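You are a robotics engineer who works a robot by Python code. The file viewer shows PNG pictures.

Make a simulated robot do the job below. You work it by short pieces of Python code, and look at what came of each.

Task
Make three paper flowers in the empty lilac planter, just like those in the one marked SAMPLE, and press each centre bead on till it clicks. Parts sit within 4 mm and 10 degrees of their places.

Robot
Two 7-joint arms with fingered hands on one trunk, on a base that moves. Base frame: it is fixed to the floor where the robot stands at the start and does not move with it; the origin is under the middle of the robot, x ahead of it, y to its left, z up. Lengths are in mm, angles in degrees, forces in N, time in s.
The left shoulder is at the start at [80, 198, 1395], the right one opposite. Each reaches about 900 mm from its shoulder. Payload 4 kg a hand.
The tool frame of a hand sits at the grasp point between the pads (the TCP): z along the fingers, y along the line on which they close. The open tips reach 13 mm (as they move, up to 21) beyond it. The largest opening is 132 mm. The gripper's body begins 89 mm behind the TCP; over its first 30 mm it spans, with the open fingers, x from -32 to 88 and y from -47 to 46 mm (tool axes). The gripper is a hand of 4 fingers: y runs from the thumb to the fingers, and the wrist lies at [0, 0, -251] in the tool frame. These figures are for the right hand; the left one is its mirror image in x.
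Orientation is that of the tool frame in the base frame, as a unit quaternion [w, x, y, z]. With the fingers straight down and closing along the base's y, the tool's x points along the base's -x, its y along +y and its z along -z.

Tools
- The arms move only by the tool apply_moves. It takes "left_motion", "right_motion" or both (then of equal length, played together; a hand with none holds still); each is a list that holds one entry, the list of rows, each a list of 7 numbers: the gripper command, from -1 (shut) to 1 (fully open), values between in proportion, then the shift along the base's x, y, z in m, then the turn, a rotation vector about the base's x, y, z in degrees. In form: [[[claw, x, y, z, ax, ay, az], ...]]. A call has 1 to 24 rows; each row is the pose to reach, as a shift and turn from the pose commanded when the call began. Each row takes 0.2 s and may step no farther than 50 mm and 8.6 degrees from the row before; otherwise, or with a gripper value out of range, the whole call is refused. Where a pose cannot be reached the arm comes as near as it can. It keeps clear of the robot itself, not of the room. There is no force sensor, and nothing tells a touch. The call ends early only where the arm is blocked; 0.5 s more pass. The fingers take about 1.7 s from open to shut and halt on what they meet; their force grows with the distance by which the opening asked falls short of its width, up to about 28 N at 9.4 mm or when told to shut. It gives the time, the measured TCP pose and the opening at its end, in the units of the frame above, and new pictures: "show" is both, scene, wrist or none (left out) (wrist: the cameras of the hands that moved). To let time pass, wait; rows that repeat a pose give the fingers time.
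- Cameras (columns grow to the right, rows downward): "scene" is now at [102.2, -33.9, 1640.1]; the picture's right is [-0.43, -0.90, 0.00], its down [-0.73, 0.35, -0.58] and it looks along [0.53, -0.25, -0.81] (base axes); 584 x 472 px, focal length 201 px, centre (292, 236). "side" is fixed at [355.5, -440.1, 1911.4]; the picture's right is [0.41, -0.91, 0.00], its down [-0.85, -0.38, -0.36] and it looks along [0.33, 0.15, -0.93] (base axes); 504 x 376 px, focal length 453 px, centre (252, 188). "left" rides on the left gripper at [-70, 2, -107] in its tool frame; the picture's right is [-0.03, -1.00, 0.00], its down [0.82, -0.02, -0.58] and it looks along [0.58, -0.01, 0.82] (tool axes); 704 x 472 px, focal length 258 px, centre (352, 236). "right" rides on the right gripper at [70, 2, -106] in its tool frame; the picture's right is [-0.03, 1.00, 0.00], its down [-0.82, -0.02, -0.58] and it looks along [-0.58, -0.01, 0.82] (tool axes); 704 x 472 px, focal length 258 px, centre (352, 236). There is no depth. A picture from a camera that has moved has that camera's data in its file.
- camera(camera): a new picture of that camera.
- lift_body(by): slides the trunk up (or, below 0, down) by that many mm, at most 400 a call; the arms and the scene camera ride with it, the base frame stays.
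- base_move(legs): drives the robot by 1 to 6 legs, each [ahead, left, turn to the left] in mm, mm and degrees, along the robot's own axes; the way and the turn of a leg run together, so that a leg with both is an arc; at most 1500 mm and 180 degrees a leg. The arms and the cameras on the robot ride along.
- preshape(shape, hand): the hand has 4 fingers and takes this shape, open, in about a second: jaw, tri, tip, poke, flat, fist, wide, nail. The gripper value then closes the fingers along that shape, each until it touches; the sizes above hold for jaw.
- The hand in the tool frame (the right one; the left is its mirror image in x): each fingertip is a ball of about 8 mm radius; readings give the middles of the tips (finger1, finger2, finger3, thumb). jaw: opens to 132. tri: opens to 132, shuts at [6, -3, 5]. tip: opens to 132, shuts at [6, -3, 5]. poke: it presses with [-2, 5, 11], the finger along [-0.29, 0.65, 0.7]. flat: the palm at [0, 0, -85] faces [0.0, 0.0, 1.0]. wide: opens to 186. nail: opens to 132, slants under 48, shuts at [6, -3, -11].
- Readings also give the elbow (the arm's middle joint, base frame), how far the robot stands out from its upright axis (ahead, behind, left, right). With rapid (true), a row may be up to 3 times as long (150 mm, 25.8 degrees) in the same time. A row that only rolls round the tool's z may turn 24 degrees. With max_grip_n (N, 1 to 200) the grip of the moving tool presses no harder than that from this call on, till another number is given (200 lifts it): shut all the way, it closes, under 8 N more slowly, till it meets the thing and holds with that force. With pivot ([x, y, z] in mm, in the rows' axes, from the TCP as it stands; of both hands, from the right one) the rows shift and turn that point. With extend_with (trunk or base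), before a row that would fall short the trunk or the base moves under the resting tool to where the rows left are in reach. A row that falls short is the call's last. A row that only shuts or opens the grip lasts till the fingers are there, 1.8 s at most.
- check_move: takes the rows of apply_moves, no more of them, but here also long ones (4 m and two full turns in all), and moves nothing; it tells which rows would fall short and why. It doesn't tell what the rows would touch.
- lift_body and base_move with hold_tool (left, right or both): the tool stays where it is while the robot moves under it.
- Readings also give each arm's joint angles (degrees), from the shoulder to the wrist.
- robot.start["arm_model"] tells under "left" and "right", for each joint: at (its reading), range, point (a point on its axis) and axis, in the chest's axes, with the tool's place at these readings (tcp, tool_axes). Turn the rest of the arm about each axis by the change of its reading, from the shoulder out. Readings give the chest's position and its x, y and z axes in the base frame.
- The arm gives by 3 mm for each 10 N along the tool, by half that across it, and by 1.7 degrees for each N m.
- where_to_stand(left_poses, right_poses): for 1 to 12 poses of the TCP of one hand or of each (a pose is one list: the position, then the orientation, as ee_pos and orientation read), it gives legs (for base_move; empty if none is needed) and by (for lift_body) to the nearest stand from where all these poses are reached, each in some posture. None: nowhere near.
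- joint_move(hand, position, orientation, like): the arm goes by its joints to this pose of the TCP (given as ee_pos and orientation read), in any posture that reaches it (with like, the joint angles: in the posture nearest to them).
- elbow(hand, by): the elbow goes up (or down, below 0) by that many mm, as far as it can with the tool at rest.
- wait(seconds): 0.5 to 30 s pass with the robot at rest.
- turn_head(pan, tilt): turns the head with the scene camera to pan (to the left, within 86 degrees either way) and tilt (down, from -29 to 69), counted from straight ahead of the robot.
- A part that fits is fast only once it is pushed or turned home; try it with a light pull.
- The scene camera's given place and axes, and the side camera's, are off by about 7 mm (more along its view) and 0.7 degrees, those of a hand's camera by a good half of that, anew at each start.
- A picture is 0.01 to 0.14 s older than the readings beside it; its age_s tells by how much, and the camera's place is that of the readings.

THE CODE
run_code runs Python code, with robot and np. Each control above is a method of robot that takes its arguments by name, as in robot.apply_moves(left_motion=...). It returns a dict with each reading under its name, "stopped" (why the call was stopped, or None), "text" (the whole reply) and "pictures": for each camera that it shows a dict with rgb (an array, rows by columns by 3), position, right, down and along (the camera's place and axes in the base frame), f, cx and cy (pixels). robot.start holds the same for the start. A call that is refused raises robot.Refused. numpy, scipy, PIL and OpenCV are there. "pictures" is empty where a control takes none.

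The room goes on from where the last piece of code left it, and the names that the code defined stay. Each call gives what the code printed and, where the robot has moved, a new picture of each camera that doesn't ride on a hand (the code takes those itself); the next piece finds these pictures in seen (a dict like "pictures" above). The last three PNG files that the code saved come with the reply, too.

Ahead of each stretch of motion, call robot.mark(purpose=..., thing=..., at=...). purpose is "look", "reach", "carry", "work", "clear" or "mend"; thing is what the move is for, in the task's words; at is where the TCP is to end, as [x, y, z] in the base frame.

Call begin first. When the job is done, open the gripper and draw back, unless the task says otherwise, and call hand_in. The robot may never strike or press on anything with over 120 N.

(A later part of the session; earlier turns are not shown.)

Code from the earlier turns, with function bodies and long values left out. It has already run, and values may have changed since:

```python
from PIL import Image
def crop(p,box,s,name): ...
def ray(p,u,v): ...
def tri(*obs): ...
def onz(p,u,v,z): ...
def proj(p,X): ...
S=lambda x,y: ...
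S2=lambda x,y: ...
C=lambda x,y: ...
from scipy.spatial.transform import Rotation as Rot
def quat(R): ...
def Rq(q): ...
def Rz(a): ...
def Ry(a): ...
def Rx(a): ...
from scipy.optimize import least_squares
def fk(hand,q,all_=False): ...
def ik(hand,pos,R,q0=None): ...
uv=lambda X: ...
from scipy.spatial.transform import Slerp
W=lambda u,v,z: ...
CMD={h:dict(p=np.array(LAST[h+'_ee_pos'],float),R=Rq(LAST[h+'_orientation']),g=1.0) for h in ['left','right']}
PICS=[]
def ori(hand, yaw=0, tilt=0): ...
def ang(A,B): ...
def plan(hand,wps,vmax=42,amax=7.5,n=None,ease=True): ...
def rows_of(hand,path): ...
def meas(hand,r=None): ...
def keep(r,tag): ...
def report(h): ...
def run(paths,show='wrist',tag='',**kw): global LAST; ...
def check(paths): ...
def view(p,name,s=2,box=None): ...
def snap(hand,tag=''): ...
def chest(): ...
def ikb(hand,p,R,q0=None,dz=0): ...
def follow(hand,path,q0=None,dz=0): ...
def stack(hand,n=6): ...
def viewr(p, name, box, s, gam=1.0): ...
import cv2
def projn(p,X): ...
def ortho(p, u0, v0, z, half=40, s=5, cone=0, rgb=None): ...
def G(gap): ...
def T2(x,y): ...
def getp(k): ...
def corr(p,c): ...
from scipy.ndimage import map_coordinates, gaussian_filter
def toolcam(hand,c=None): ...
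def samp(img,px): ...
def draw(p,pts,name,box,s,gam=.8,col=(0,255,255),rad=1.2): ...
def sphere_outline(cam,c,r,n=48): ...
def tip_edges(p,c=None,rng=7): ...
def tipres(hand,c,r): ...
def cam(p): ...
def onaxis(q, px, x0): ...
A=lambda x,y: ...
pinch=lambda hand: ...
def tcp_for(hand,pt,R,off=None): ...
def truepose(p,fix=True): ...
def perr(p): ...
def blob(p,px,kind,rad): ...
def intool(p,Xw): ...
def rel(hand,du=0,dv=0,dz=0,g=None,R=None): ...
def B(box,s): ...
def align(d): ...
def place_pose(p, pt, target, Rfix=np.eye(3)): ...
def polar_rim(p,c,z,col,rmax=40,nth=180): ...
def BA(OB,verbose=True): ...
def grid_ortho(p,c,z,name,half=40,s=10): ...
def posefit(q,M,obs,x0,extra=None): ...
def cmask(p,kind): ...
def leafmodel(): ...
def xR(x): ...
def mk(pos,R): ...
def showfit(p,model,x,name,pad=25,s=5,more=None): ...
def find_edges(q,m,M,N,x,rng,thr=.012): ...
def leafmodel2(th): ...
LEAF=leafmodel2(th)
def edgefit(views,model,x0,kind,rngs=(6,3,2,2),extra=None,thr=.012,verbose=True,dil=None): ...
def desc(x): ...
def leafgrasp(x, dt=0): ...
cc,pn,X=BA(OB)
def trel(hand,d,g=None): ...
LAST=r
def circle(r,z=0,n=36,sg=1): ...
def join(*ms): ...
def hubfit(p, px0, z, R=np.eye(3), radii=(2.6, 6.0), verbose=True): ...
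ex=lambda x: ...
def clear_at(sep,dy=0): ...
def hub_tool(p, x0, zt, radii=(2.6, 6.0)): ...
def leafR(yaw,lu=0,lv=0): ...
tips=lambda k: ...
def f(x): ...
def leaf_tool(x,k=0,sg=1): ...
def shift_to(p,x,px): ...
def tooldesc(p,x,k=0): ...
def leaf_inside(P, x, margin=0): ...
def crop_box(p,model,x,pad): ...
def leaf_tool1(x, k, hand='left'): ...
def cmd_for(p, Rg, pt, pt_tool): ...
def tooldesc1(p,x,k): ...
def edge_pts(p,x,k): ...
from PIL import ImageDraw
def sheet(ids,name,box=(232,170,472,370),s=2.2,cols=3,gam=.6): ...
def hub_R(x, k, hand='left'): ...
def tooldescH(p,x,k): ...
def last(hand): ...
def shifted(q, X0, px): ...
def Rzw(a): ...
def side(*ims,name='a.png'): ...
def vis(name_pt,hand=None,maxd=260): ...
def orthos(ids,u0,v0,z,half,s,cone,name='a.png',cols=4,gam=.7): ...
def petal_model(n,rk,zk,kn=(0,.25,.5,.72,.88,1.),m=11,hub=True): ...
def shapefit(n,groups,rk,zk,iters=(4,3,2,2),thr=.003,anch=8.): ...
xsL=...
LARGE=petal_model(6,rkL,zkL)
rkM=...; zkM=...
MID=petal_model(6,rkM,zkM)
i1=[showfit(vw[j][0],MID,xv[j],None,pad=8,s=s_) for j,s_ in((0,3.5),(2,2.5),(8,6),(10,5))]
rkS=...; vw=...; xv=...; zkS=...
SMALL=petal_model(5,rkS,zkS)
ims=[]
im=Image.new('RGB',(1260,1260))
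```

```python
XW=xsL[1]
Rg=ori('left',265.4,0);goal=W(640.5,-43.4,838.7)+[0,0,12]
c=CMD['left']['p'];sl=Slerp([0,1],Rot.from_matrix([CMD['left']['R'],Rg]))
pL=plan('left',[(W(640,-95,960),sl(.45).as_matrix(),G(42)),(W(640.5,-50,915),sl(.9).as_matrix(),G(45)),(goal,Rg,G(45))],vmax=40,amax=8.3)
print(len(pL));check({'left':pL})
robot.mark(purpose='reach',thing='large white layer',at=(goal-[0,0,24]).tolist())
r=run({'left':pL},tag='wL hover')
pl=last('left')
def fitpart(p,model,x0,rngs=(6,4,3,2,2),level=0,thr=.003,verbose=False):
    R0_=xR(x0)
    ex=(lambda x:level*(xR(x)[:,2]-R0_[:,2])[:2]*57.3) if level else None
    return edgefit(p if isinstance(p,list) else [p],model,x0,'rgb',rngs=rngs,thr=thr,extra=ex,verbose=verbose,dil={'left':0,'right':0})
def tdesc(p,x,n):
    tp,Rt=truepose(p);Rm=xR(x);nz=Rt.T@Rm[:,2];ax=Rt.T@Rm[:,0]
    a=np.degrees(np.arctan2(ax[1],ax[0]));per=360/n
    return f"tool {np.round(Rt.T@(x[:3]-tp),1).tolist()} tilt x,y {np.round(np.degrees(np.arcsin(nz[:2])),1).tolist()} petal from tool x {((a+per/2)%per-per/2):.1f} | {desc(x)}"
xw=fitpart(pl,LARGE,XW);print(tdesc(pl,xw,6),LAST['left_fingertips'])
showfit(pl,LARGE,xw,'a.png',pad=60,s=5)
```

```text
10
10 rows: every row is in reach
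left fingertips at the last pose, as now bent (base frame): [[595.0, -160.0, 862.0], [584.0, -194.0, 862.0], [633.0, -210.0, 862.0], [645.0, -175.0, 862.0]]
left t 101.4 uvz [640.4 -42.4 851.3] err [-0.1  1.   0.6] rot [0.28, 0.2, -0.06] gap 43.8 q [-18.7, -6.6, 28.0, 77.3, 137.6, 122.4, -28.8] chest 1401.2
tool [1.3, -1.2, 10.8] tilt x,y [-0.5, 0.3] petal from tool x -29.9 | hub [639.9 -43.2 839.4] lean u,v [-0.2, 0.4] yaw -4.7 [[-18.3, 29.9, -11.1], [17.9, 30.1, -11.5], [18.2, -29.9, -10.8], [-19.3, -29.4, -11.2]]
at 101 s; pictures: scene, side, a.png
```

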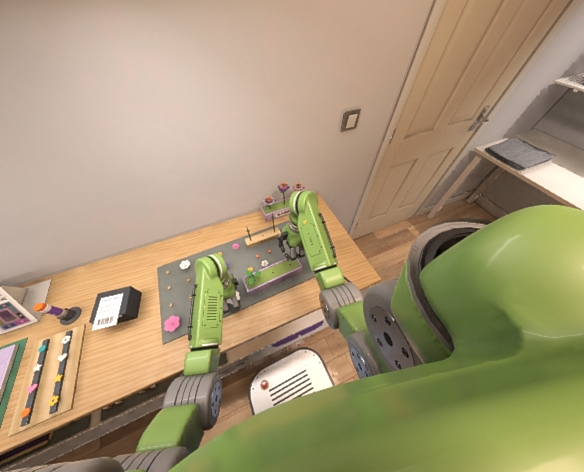

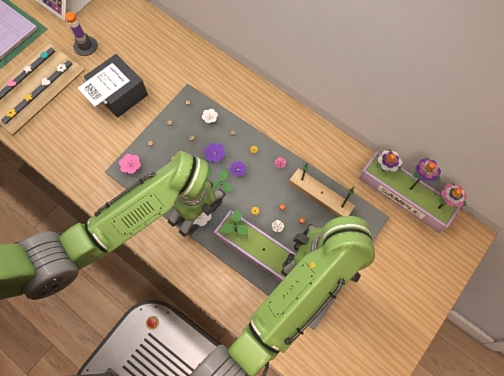

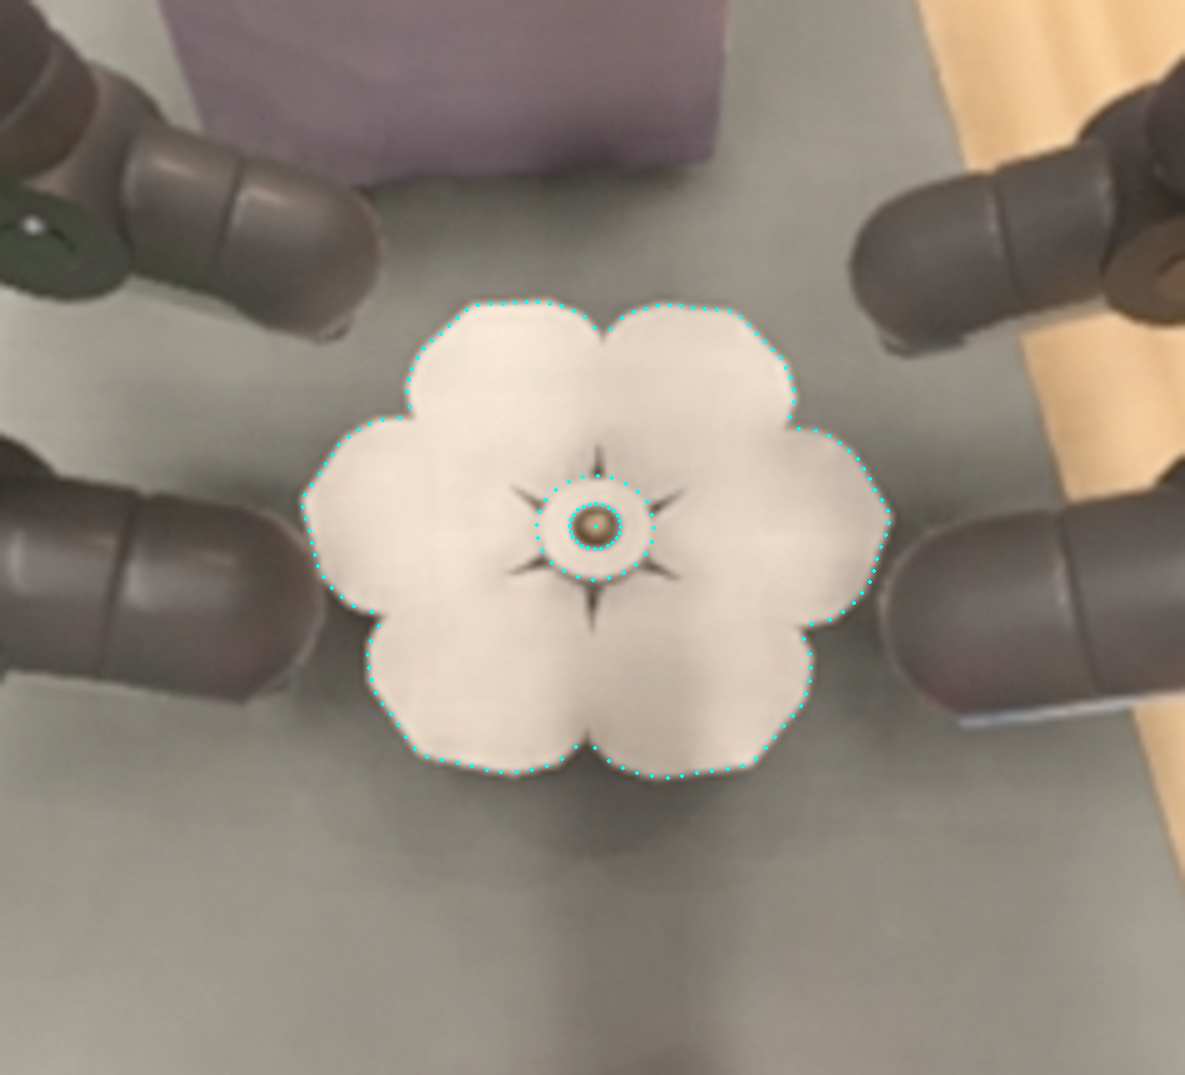

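```python
d=np.array([1.5,-1.0,23.3])
path=[trel('left',d*[1,1,.45]),trel('left',d*[1,1,.85]),trel('left',d,G(41))]
r=run({'left':path},tag='wL down')
pl=last('left');xw=fitpart(pl,LARGE,xw);print(tdesc(pl,xw,6),LAST['left_fingertips'])
showfit(pl,LARGE,xw,'a.png',pad=40,s=4)
```

```text
left t 102.2 uvz [640.  -44.3 827.6] err [-1.4  0.7  0.2] rot [0.25, 0.04, -0.22] gap 41.8 q [-19.0, -4.8, 24.5, 75.1, 140.9, 116.6, -25.3] chest 1401.2
tool [-0.9, -0.3, -13.0] tilt x,y [-0.5, 0.4] petal from tool x 29.9 | hub [639.6 -43.1 839.2] lean u,v [-0.3, 0.3] yaw -4.6 [[-18.0, 27.6, -11.5], [17.9, 28.2, -10.9], [17.4, -27.2, -10.7], [-18.5, -27.6, -11.5]]
at 102 s; pictures: scene, side, a.png
```

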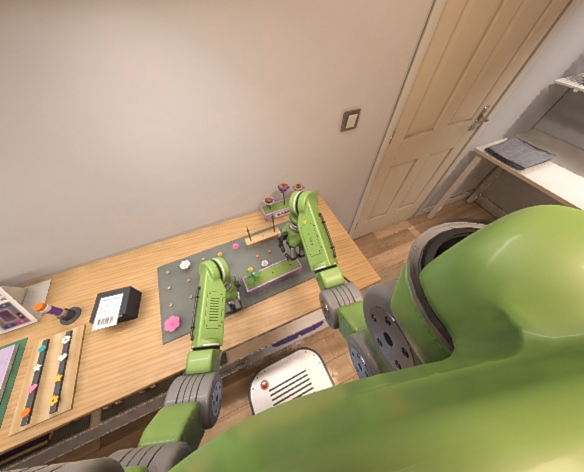

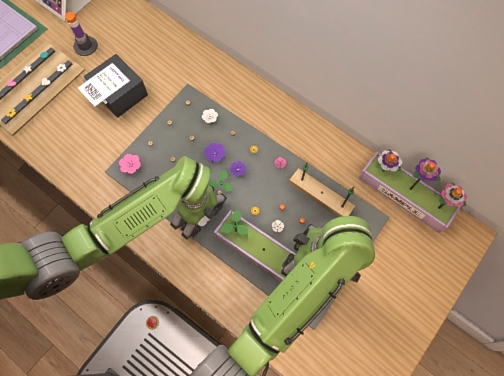

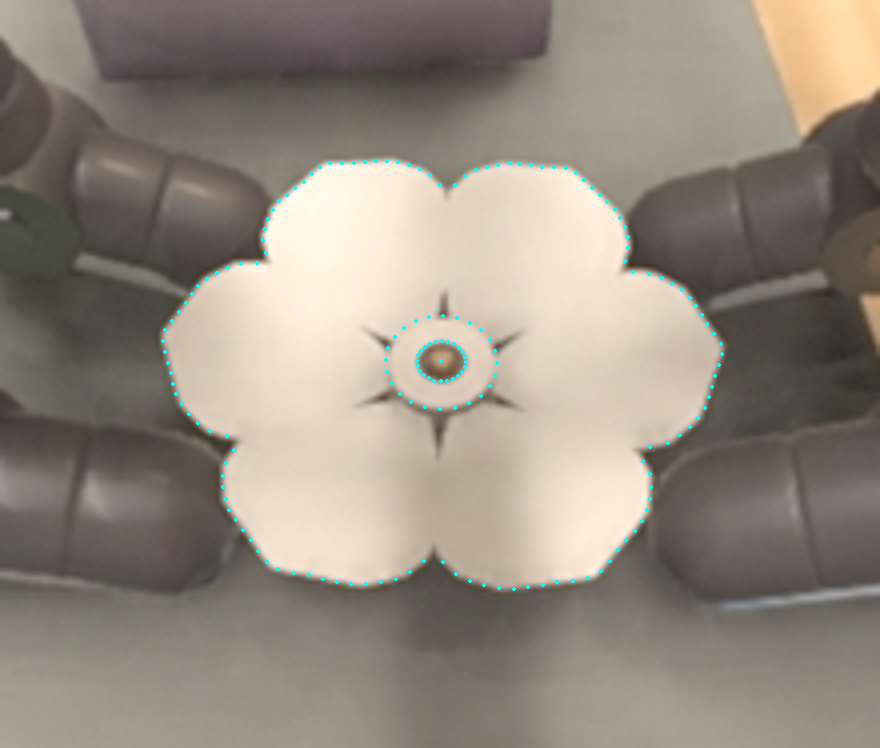

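```python
path=[trel('left',(-0.4,0,0),G(36)),trel('left',(-0.4,0,0),G(18))]
r=run({'left':path},tag='wL close',max_grip_n=3)
pl=last('left');x0=xw.copy();x0[2]+=4;xw=fitpart(pl,LARGE,x0,rngs=(10,6,4,3,2,2));print(tdesc(pl,xw,6),LAST['left_fingertips'])
showfit(pl,LARGE,xw,'a.png',pad=40,s=4)
```

```text
left t 103.5 uvz [640.2 -44.1 827.5] err [-1.2  0.5  0.1] rot [0.25, 0.04, -0.22] gap 27.1 q [-18.8, -4.9, 24.6, 75.2, 140.9, 116.6, -25.5] chest 1401.2
tool [0.4, -0.7, -14.9] tilt x,y [-1.3, 1.0] petal from tool x -20.4 | hub [640.9 -44.1 842.2] lean u,v [-0.8, 1.3] yaw -14.4 [[-17.6, 20.4, -10.8], [17.9, 20.0, -11.7], [18.4, -20.1, -11.0], [-19.1, -20.4, -11.3]]
at 104 s; pictures: scene, side, a.png
```

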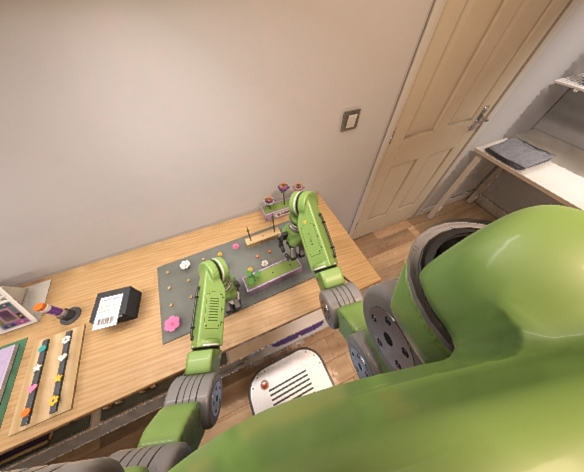

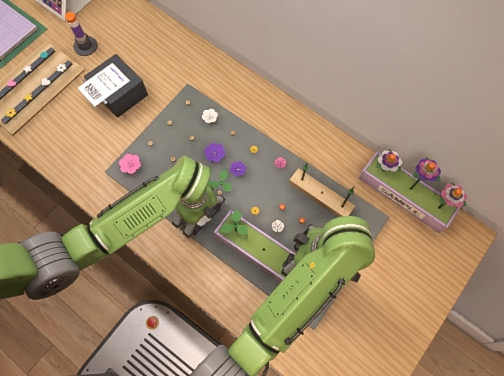

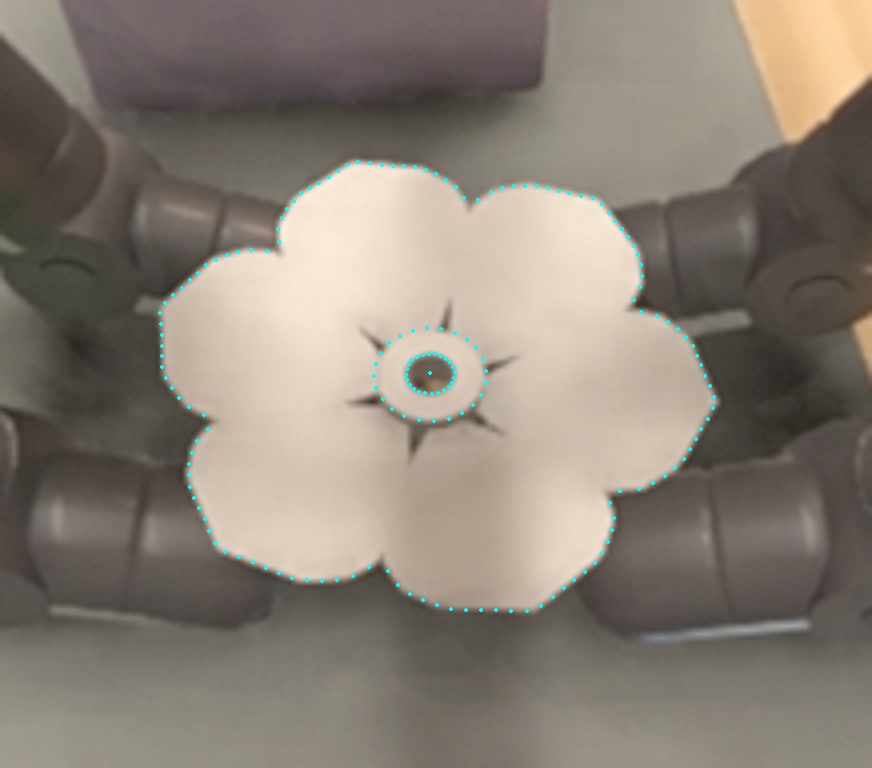

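```python
pl=snap('left','wL cradled');xw=fitpart(pl,LARGE,xw,rngs=(8,6,4,3,2,2));print(tdesc(pl,xw,6))
showfit(pl,LARGE,xw,'a.png',pad=40,s=4)
```

```text
tool [0.4, -0.7, -14.9] tilt x,y [-1.3, 1.0] petal from tool x -20.4 | hub [640.9 -44.1 842.2] lean u,v [-0.8, 1.3] yaw -14.4
at 104 s; pictures: a.png
```

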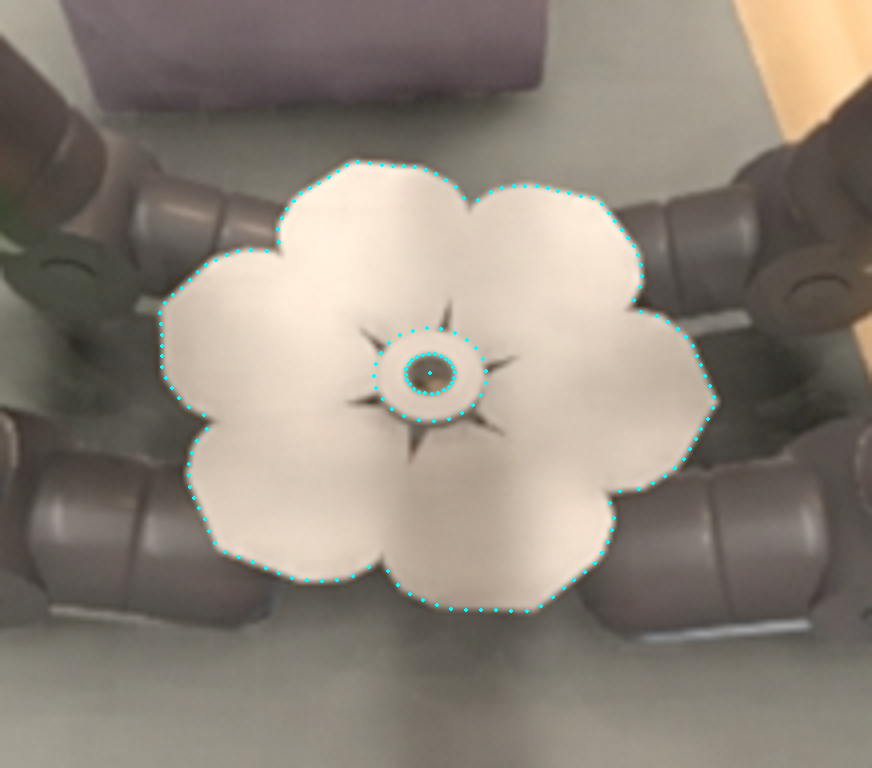

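```python
robot.mark(purpose='carry',thing='large white layer',at=W(656,-145,925).tolist())
path=[trel('left',(0,0,-z)) for z in (2,6,14,26)]
r=run({'left':path},tag='wL lift')
pl=last('left');x0=xw.copy();x0[2]+=26;xw=fitpart(pl,LARGE,x0,rngs=(8,6,4,3,2,2));print(tdesc(pl,xw,6),LAST['left_fingertips'])
showfit(pl,LARGE,xw,'a.png',pad=40,s=4)
```

```text
left t 104.8 uvz [641.  -43.6 852.1] err [-0.4  1.  -1.3] rot [0.09, 0.07, -0.22] gap 17.7 q [-18.8, -6.5, 28.2, 77.3, 137.4, 122.7, -29.0] chest 1401.2
tool [0.5, -0.8, -16.7] tilt x,y [-0.5, 0.9] petal from tool x -14.8 | hub [640.8 -43.  869.1] lean u,v [-0.9, 0.5] yaw -20.0 [[-17.9, 16.5, -10.8], [18.5, 16.9, -11.5], [17.6, -16.9, -11.4], [-19.2, -17.1, -11.5]]
at 105 s; pictures: scene, side, a.png
```

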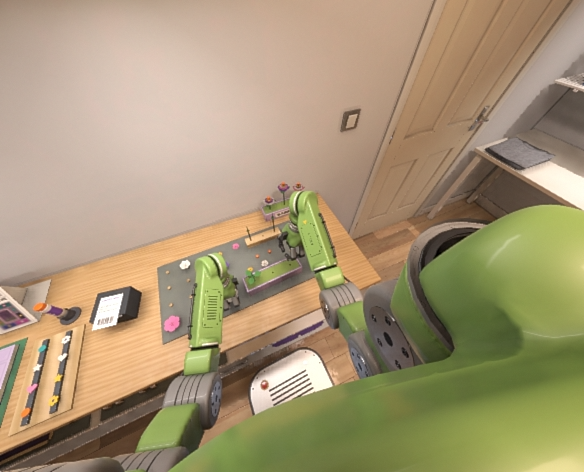

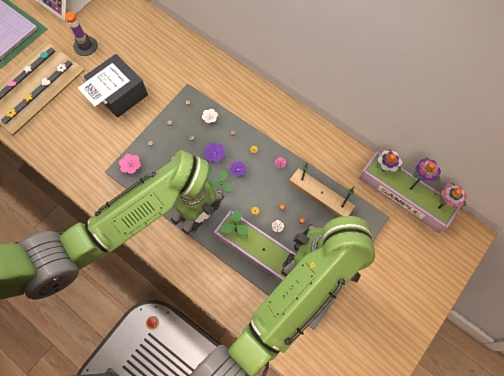

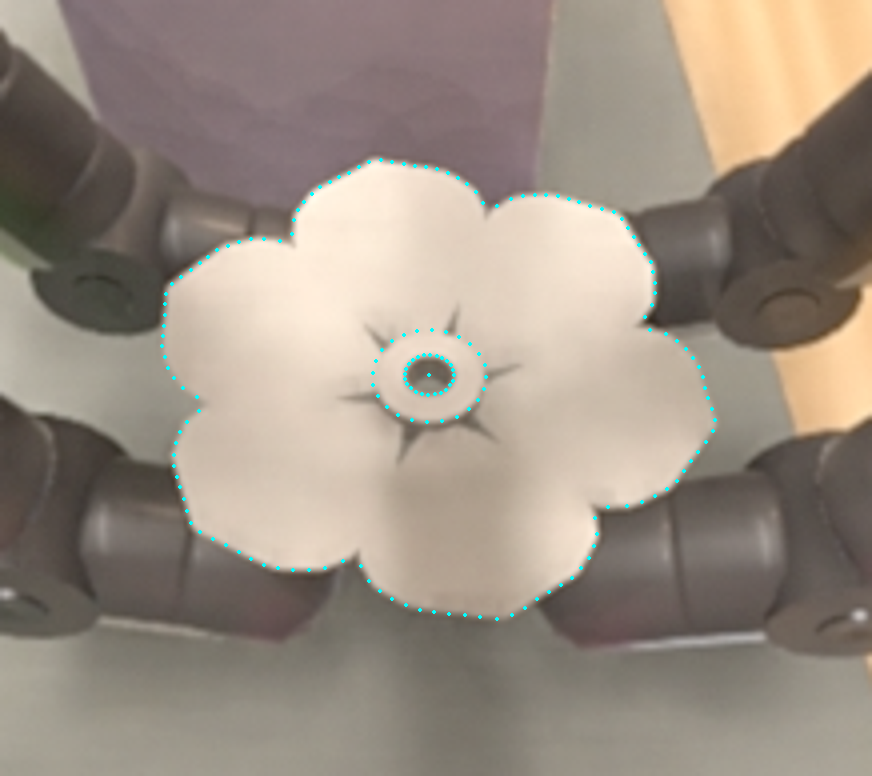

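```python
wt=np.array([0.5,-0.8,-16.7])
T1=W(655.9,-145.2,949.3)
Rp=ori('left',227.2,0);goal=T1+[0,0,9.5]-Rp@wt+W(0.8,-1,0)
c=CMD['left']['p'];sl=Slerp([0,1],Rot.from_matrix([CMD['left']['R'],Rp]))
pL=plan('left',[(W(642,-50,905),sl(.2).as_matrix()),(W(648,-90,955),sl(.7).as_matrix()),(goal+W(-1,8,14),Rp),(goal,Rp)],vmax=24,amax=6)
print(len(pL),[np.round(uv(p[0])).tolist() for p in pL]);check({'left':pL})
r=run({'left':pL},tag='wL over')
pl=last('left');pr=snap('right','wL over')
def held(p,pt,yaw_tool=None,x_prev=None,p_prev=None):
    # pose of a held part in picture p, from its pose in an earlier picture of the same hand
    t0,R0_=truepose(p_prev);t1,R1=truepose(p);D=R1@R0_.T
    return mk(t1+D@(x_prev[:3]-t0),D@xR(x_prev))
pprev=[p for p in PICS if p['tag']=='wL lift'][-1]
xw=fitpart(pl,LARGE,held(pl,None,x_prev=xw,p_prev=pprev),rngs=(8,6,4,3,2,2));print(tdesc(pl,xw,6))
i1=draw(pl,projn(cam(pl),np.vstack([LARGE[0]@xR(xw).T+xw[:3],LEAF[0]@leafR(270.2).T+T1-[0,0,24.5]])),None,(240,170,470,400),4,.7)
i2=draw(pr,projn(cam(pr),np.vstack([LARGE[0]@xR(xw).T+xw[:3],T1])),None,(290,90,390,190),9.2,.7)
side(i1,i2)
```

```text
10 [[641.0, -45.0, 868.0], [642.0, -47.0, 889.0], [642.0, -51.0, 908.0], [643.0, -58.0, 926.0], [645.0, -69.0, 943.0], [647.0, -84.0, 953.0], [650.0, -101.0, 955.0], [654.0, -124.0, 956.0], [656.0, -141.0, 953.0], [656.0, -145.0, 942.0]]
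10 rows: every row is in reach
left fingertips at the last pose, as now bent (base frame): [[612.0, -264.0, 953.0], [582.0, -284.0, 953.0], [601.0, -312.0, 953.0], [632.0, -291.0, 953.0]]
left t 107.5 uvz [ 656.6 -144.   941.2] err [ 0.2  1.3 -0.9] rot [0.14, -0.08, -0.12] gap 17.8 q [-30.7, -0.2, 42.0, 66.4, 127.0, 138.6, -65.6] chest 1401.2
tool [0.4, -0.8, -16.6] tilt x,y [-0.3, 1.0] petal from tool x -14.7 | hub [ 656.4 -144.8  958.2] lean u,v [-0.4, 0.8] yaw -58.2
at 108 s; pictures: scene, side, a.png
```

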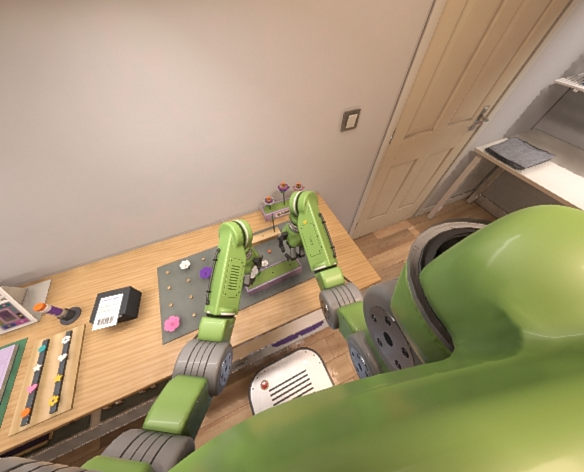

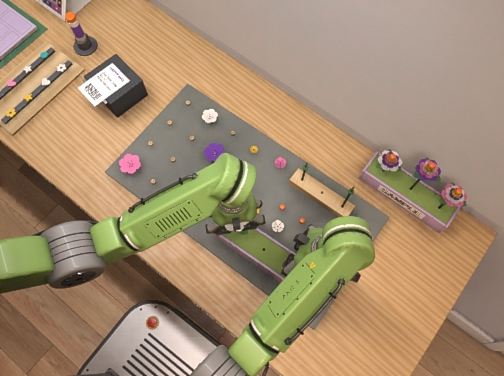

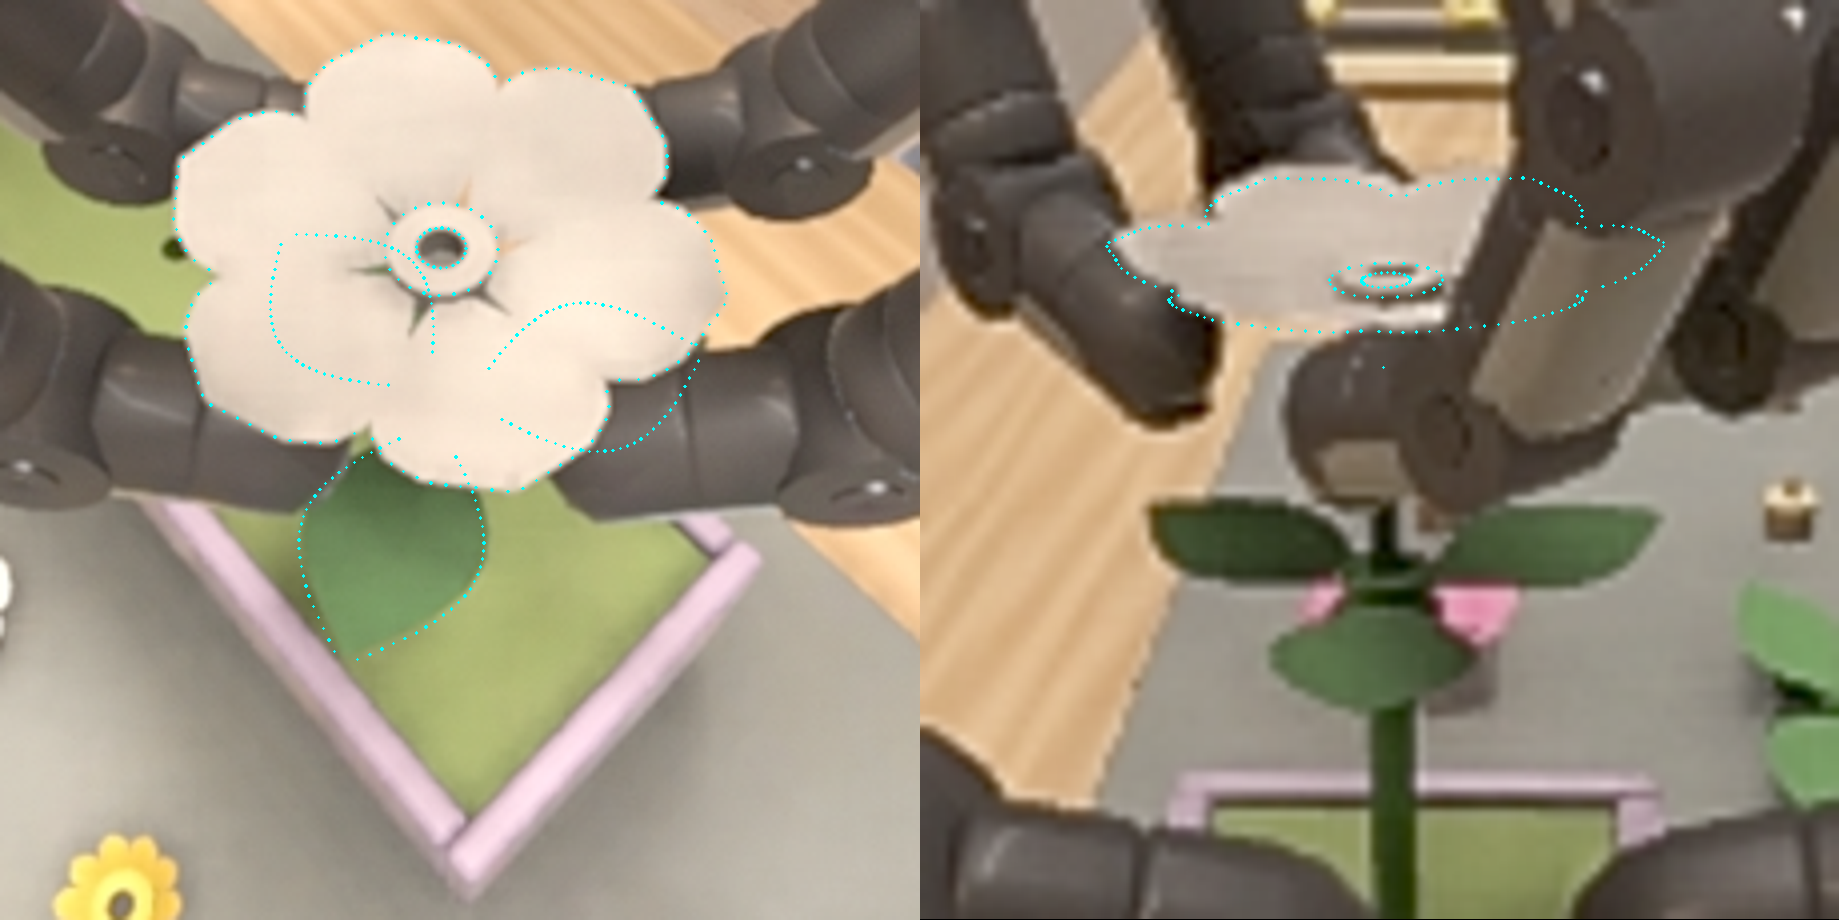

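```python
def register(p,parts,rngs=(4,3,2,1.5),thr=.003,keepfn=None,q=None):
    # the camera of picture p, shifted across its view so that the parts (model,pose) match their edges
    q=dict(cam(p) if q is None else q);img=gaussian_filter(p['rgb'].astype(float),(.5,.5,0))/255
    M=np.vstack([m[0]@xR(x).T+x[:3] for m,x in parts]);N=np.vstack([m[1]@xR(x).T for m,x in parts]);c0=M.mean(0)
    if keepfn is not None: k=keepfn(M,q);M,N=M[k],N[k]
    d=c0-q['position'];d/=np.linalg.norm(d);e1=np.cross(d,[0,0,1.]);e1/=np.linalg.norm(e1);e2=np.cross(d,e1);s=np.zeros(2)
    for rng in rngs:
        ok,e_,n=find_edges(q,img,M,N,np.r_[s[0]*e1+s[1]*e2,0,0,0],rng,thr)
        r_=least_squares(lambda v:((projn(q,M+v[0]*e1+v[1]*e2)-e_)*n).sum(1)[ok],s,loss='cauchy',f_scale=.35);s=r_.x
    q['position']=np.array(q['position'])-s[0]*e1-s[1]*e2
    print('  reg',p['hand'],np.round(s,2).tolist(),'inl',int((np.abs(r_.fun)<.5).sum()),'/',len(M))
    return q
def hidden_by(model,x,grow=1.):
    # keep only points whose picture lies outside the outline of the part
    def fn(M,q):
        hull=cv2.convexHull(projn(q,model[0]@xR(x).T+x[:3]).astype(np.float32))
        return np.array([cv2.pointPolygonTest(hull,(float(a),float(b_)),True)<-grow for a,b_ in projn(q,M)])
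    return fn
p89,p90=PICS[89],PICS[90]
xl=fitpart(p89,LEAF,mk(T1-[0,0,24.5],leafR(270)),level=.5);print(desc(xl))
q90=register(p90,[(LEAF,xl)])
side(draw(p89,projn(cam(p89),np.array([xl[:3],xl[:3]+[0,0,24.5]])),None,(330,280,375,335),16,.6,rad=2),draw(p90,projn(q90,np.vstack([LEAF[0]@xR(xl).T+xl[:3],xl[:3]+[0,0,24.5]])),None,(305,120,375,175),16,.7,rad=2))
```

```text
hub [ 656.4 -145.   926.2] lean u,v [0.7, 0.3] yaw -89.8
  reg right [-0.56, -1.39] inl 140 / 174
at 108 s; pictures: a.png
```

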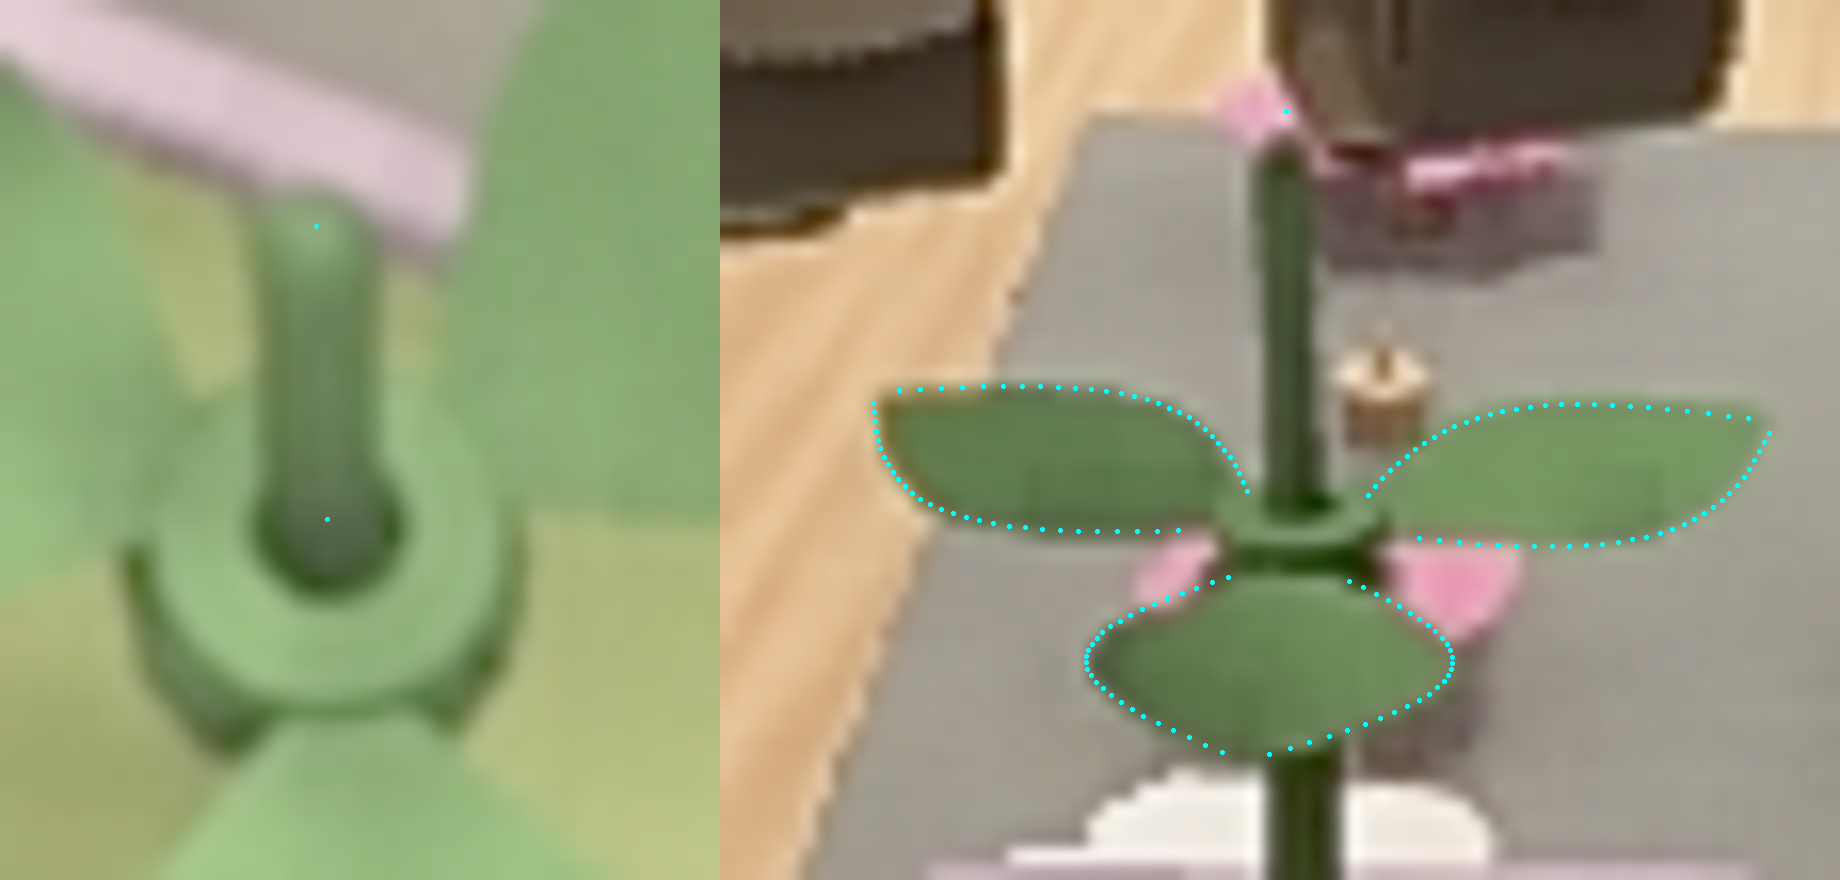

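```python
STK=dict(parts=[(LEAF,xl)],tip=xl[:3]+W(-0.3,0,22.5))
def align2(ph,po,model,x,stk,po_keep=None):
    # tip of the stem in the frame of the holder's picture
    qh=cam(ph);qh_s=register(ph,stk['parts'],keepfn=hidden_by(model,x,2))
    qo_s=register(po,stk['parts'],keepfn=po_keep);qo_h=register(po,[(model,x)])
    tip,res=tri((qh,*projn(qh_s,stk['tip'])),(qo_h,*projn(qo_s,stk['tip'])))
    print('tip',uv(tip),res,'hub',uv(x[:3]),'tip-hub',uv(tip-x[:3]))
    return tip,(qh_s,qo_s,qo_h)
tip,qs=align2(pl,pr,LARGE,xw,STK)
def showalign(ph,po,model,x,stk,qs,bo=None,name='a.png'):
    Ms=np.vstack([m[0]@xR(x_).T+x_[:3] for m,x_ in stk['parts']]+[stk['tip']]);Mh=model[0]@xR(x).T+x[:3]
    c_=np.array([704,472])-projn(qs[1],stk['tip']);bo=(int(c_[0])-50,int(c_[1])-40,int(c_[0])+50,int(c_[1])+60)
    side(draw(ph,np.vstack([projn(cam(ph),Mh),projn(qs[0],Ms)]),None,(240,170,470,400),3.5,.7),draw(po,np.vstack([projn(qs[2],Mh),projn(qs[1],Ms)]),None,bo,8,.7),name=name)
showalign(pl,pr,LARGE,xw,STK,qs)
```

```text
reg left [0.69, -0.98] inl 39 / 65
  reg right [-0.56, -1.34] inl 144 / 174
  reg right [0.45, -0.77] inl 89 / 180
tip [ 655.1 -145.1  949.3] [0.0, 0.0] hub [ 656.4 -144.8  958.2] tip-hub [-1.3 -0.3 -8.9]
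at 108 s; pictures: a.png
```

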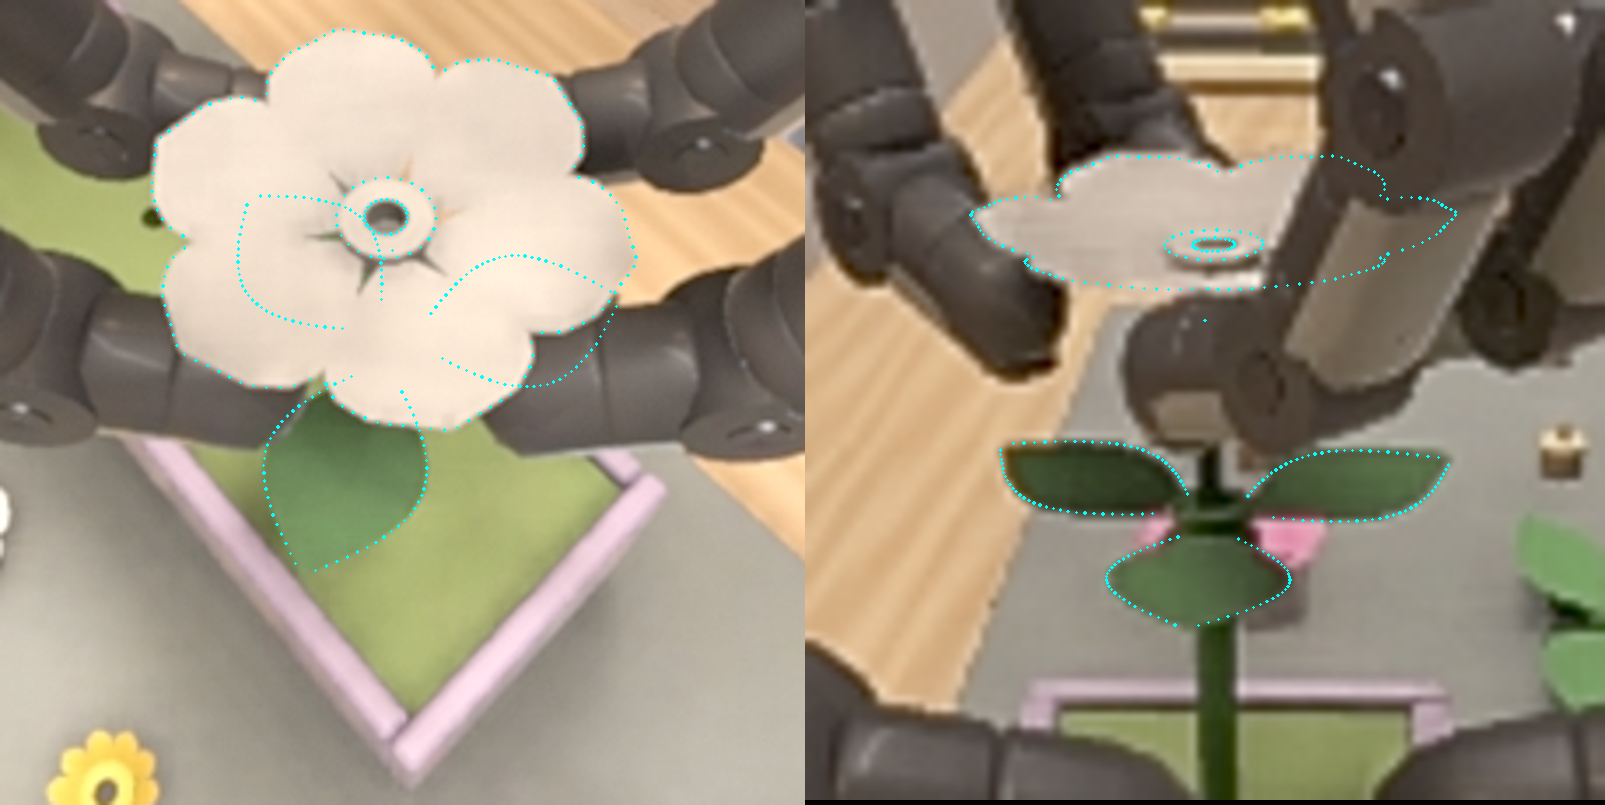

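```python
d=uv(tip-xw[:3])
path=[rel('left',d[0],d[1],-3),rel('left',d[0],d[1],-7),rel('left',d[0],d[1],-10.5)]
pprev=pl;r=run({'left':path},tag='wL enter')
pl=last('left');xw=fitpart(pl,LARGE,held(pl,None,x_prev=xw,p_prev=pprev),rngs=(6,4,3,2,2));print(tdesc(pl,xw,6))
pr=snap('right');side(viewr(pl,None,(320,200,385,265),10,1.2),viewr(pr,None,(295,100,395,200),6.5,.7))
```

```text
left t 108.5 uvz [ 653.4 -143.8  932.3] err [-1.7  1.8  0.7] rot [0.14, -0.08, -0.12] gap 17.8 q [-30.9, -0.1, 40.3, 66.9, 128.5, 136.4, -63.8] chest 1401.2
tool [0.4, -0.8, -16.6] tilt x,y [-0.4, 1.0] petal from tool x -14.7 | hub [ 653.8 -146.2  947.8] lean u,v [-0.5, 0.9] yaw -58.2
at 109 s; pictures: scene, side, a.png
```

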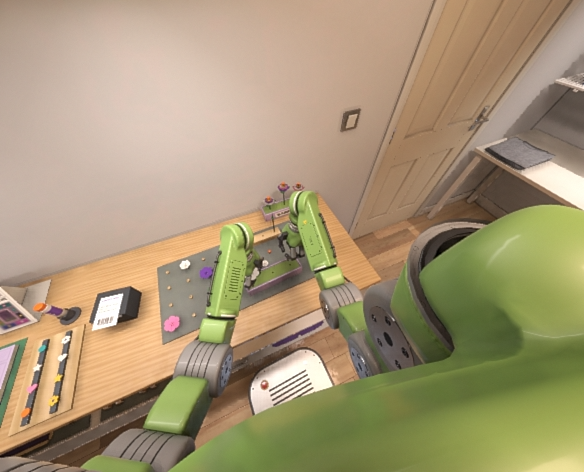

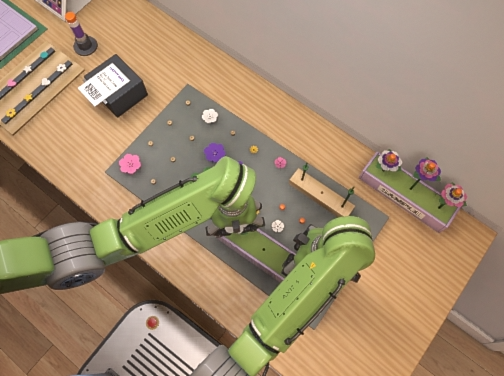

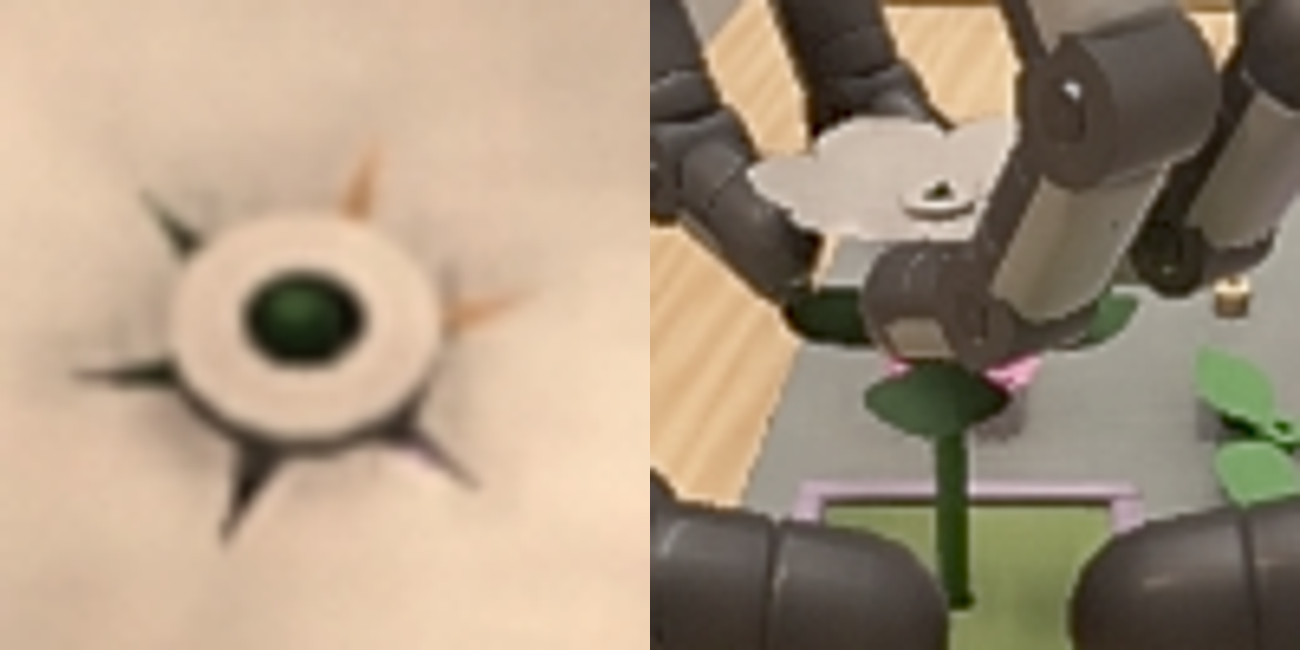

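```python
r=run({'left':[rel('left',0,0,-5)]},show=None)
robot.mark(purpose='clear',thing='large white layer on the first stem',at=(CMD['left']['p']+[0,0,28]).tolist())
path=[rel('left',0,0,0,G(46.5)),rel('left',0,0,10,G(46.5)),rel('left',0,0,28,G(46.5))]
r=run({'left':path},tag='wL released',max_grip_n=200)
pl=last('left');pr=snap('right','wL released')
xw1=fitpart(pl,LARGE,mk(xl[:3]+[0,0,3.5],leafR(2)),rngs=(10,8,6,4,3,2,2));print(tdesc(pl,xw1,6))
side(showfit(pl,LARGE,xw1,None,pad=35,s=5),viewr(pr,None,(295,100,395,200),8,.7))
```

```text
left t 109.1 uvz [ 655.9 -144.4  927.1] err [0.8 1.3 0.5] rot [0.14, -0.08, -0.12] gap 17.8 q [-30.8, 0.3, 39.3, 66.9, 129.4, 135.1, -63.0] chest 1401.2
left t 110.7 uvz [ 655.4 -145.5  954. ] err [ 0.3  0.1 -0.6] rot [0.03, -0.11, -0.12] gap 47.8 q [-30.8, -0.9, 44.4, 66.2, 124.9, 141.4, -67.5] chest 1401.2
tool [0.7, -1.2, 23.5] tilt x,y [-0.7, 0.2] petal from tool x 28.3 | hub [ 656.  -146.8  930. ] lean u,v [0.3, 0.6] yaw 18.9
at 111 s; pictures: scene, side, a.png
```

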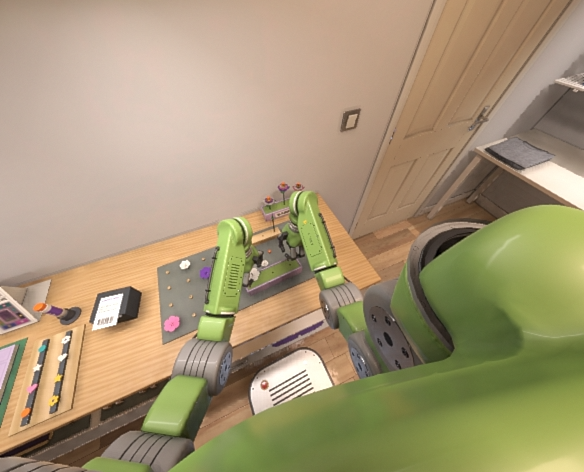

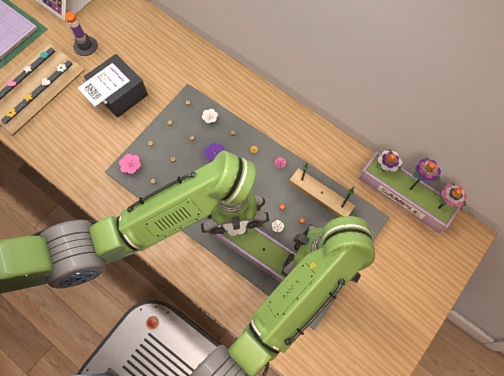

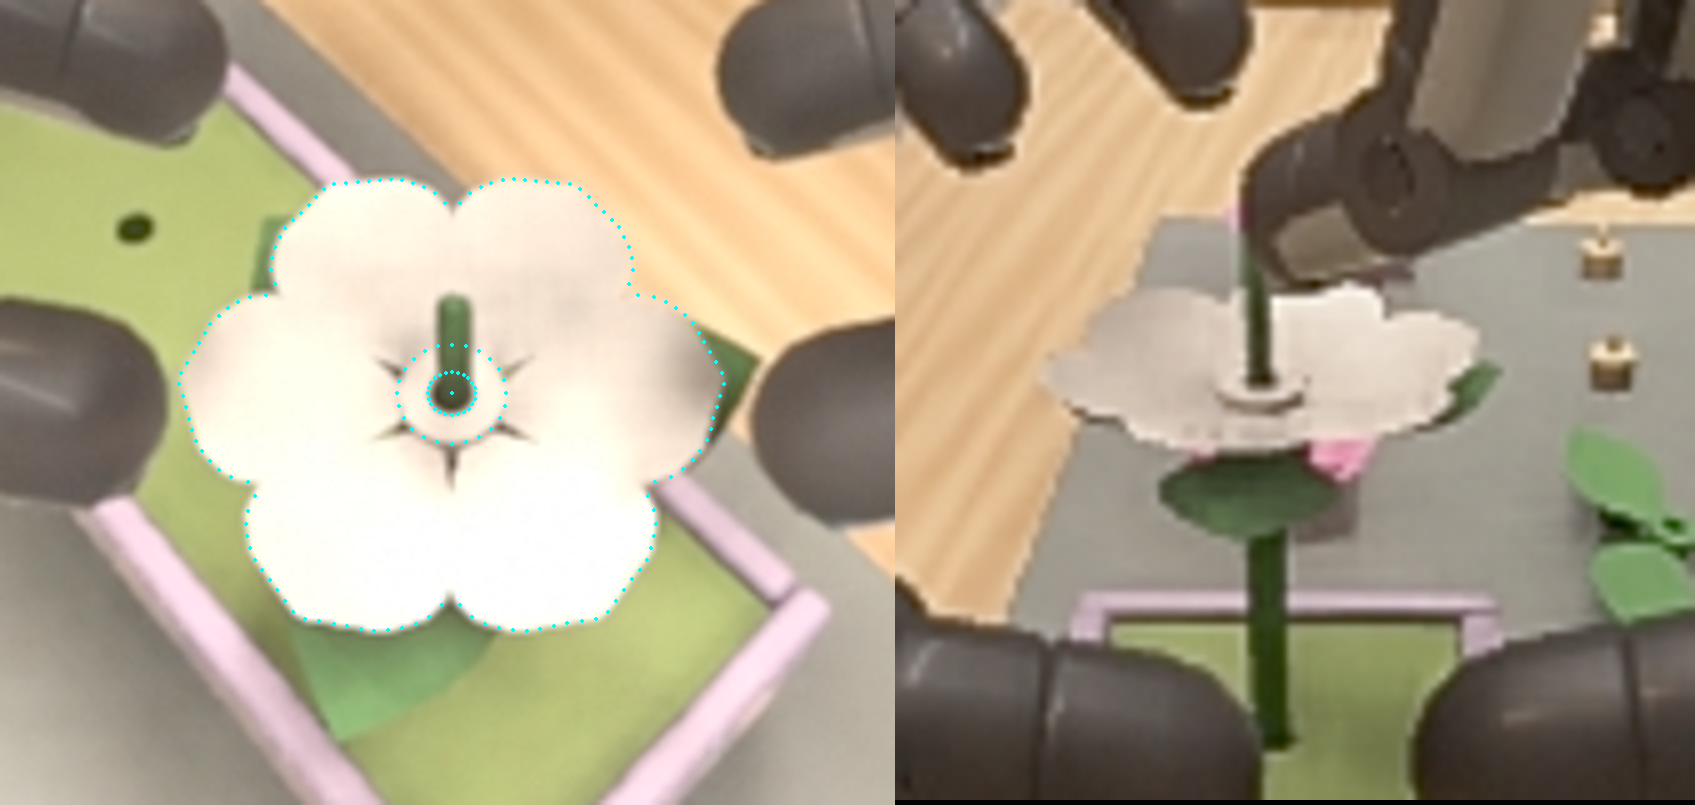

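```python
def outline(model,n=None,dense=6):
    M=model[0][:-48];t=np.arange(len(M));tt=np.arange(0,len(M),1/dense)
    return np.c_[[np.interp(tt,np.r_[t,len(M)],np.r_[M[:,k],M[0,k]]) for k in range(3)]].T
OL=outline(LARGE)
def ballgap(O,yaw,y,zc,xs=(-18,18)):
    # least distance from the four ball centres to the outline; closing axis along the model's x turned by yaw; ball centres zc over the hub top
    P=O@Rz(yaw).T;return min(np.linalg.norm(P-np.array([sy*y,sx,zc]),axis=1).min() for sx in xs for sy in(-1,1))
for y in (29,28,27,26.5,26,25): print(y,[round(ballgap(OL,a,y,6.5)-7.8,1) for a in (0,2,4,6,9,12,20,30)])
```

```text
29 [np.float64(1.5), np.float64(1.1), np.float64(0.7), np.float64(0.4), np.float64(-0.1), np.float64(-0.5), np.float64(-1.2), np.float64(-2.0)]
28 [np.float64(0.6), np.float64(0.2), np.float64(-0.1), np.float64(-0.5), np.float64(-1.0), np.float64(-1.3), np.float64(-2.1), np.float64(-2.7)]
27 [np.float64(-0.2), np.float64(-0.6), np.float64(-1.0), np.float64(-1.3), np.float64(-1.8), np.float64(-2.0), np.float64(-2.9), np.float64(-3.2)]
26.5 [np.float64(-0.7), np.float64(-1.0), np.float64(-1.4), np.float64(-1.7), np.float64(-2.2), np.float64(-2.4), np.float64(-3.2), np.float64(-3.5)]
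26 [np.float64(-1.1), np.float64(-1.5), np.float64(-1.8), np.float64(-2.1), np.float64(-2.5), np.float64(-2.8), np.float64(-3.6), np.float64(-3.7)]
25 [np.float64(-1.9), np.float64(-2.2), np.float64(-2.6), np.float64(-2.9), np.float64(-3.2), np.float64(-3.4), np.float64(-4.2), np.float64(-4.0)]
at 111 s; pictures: none, as the robot has not moved
```

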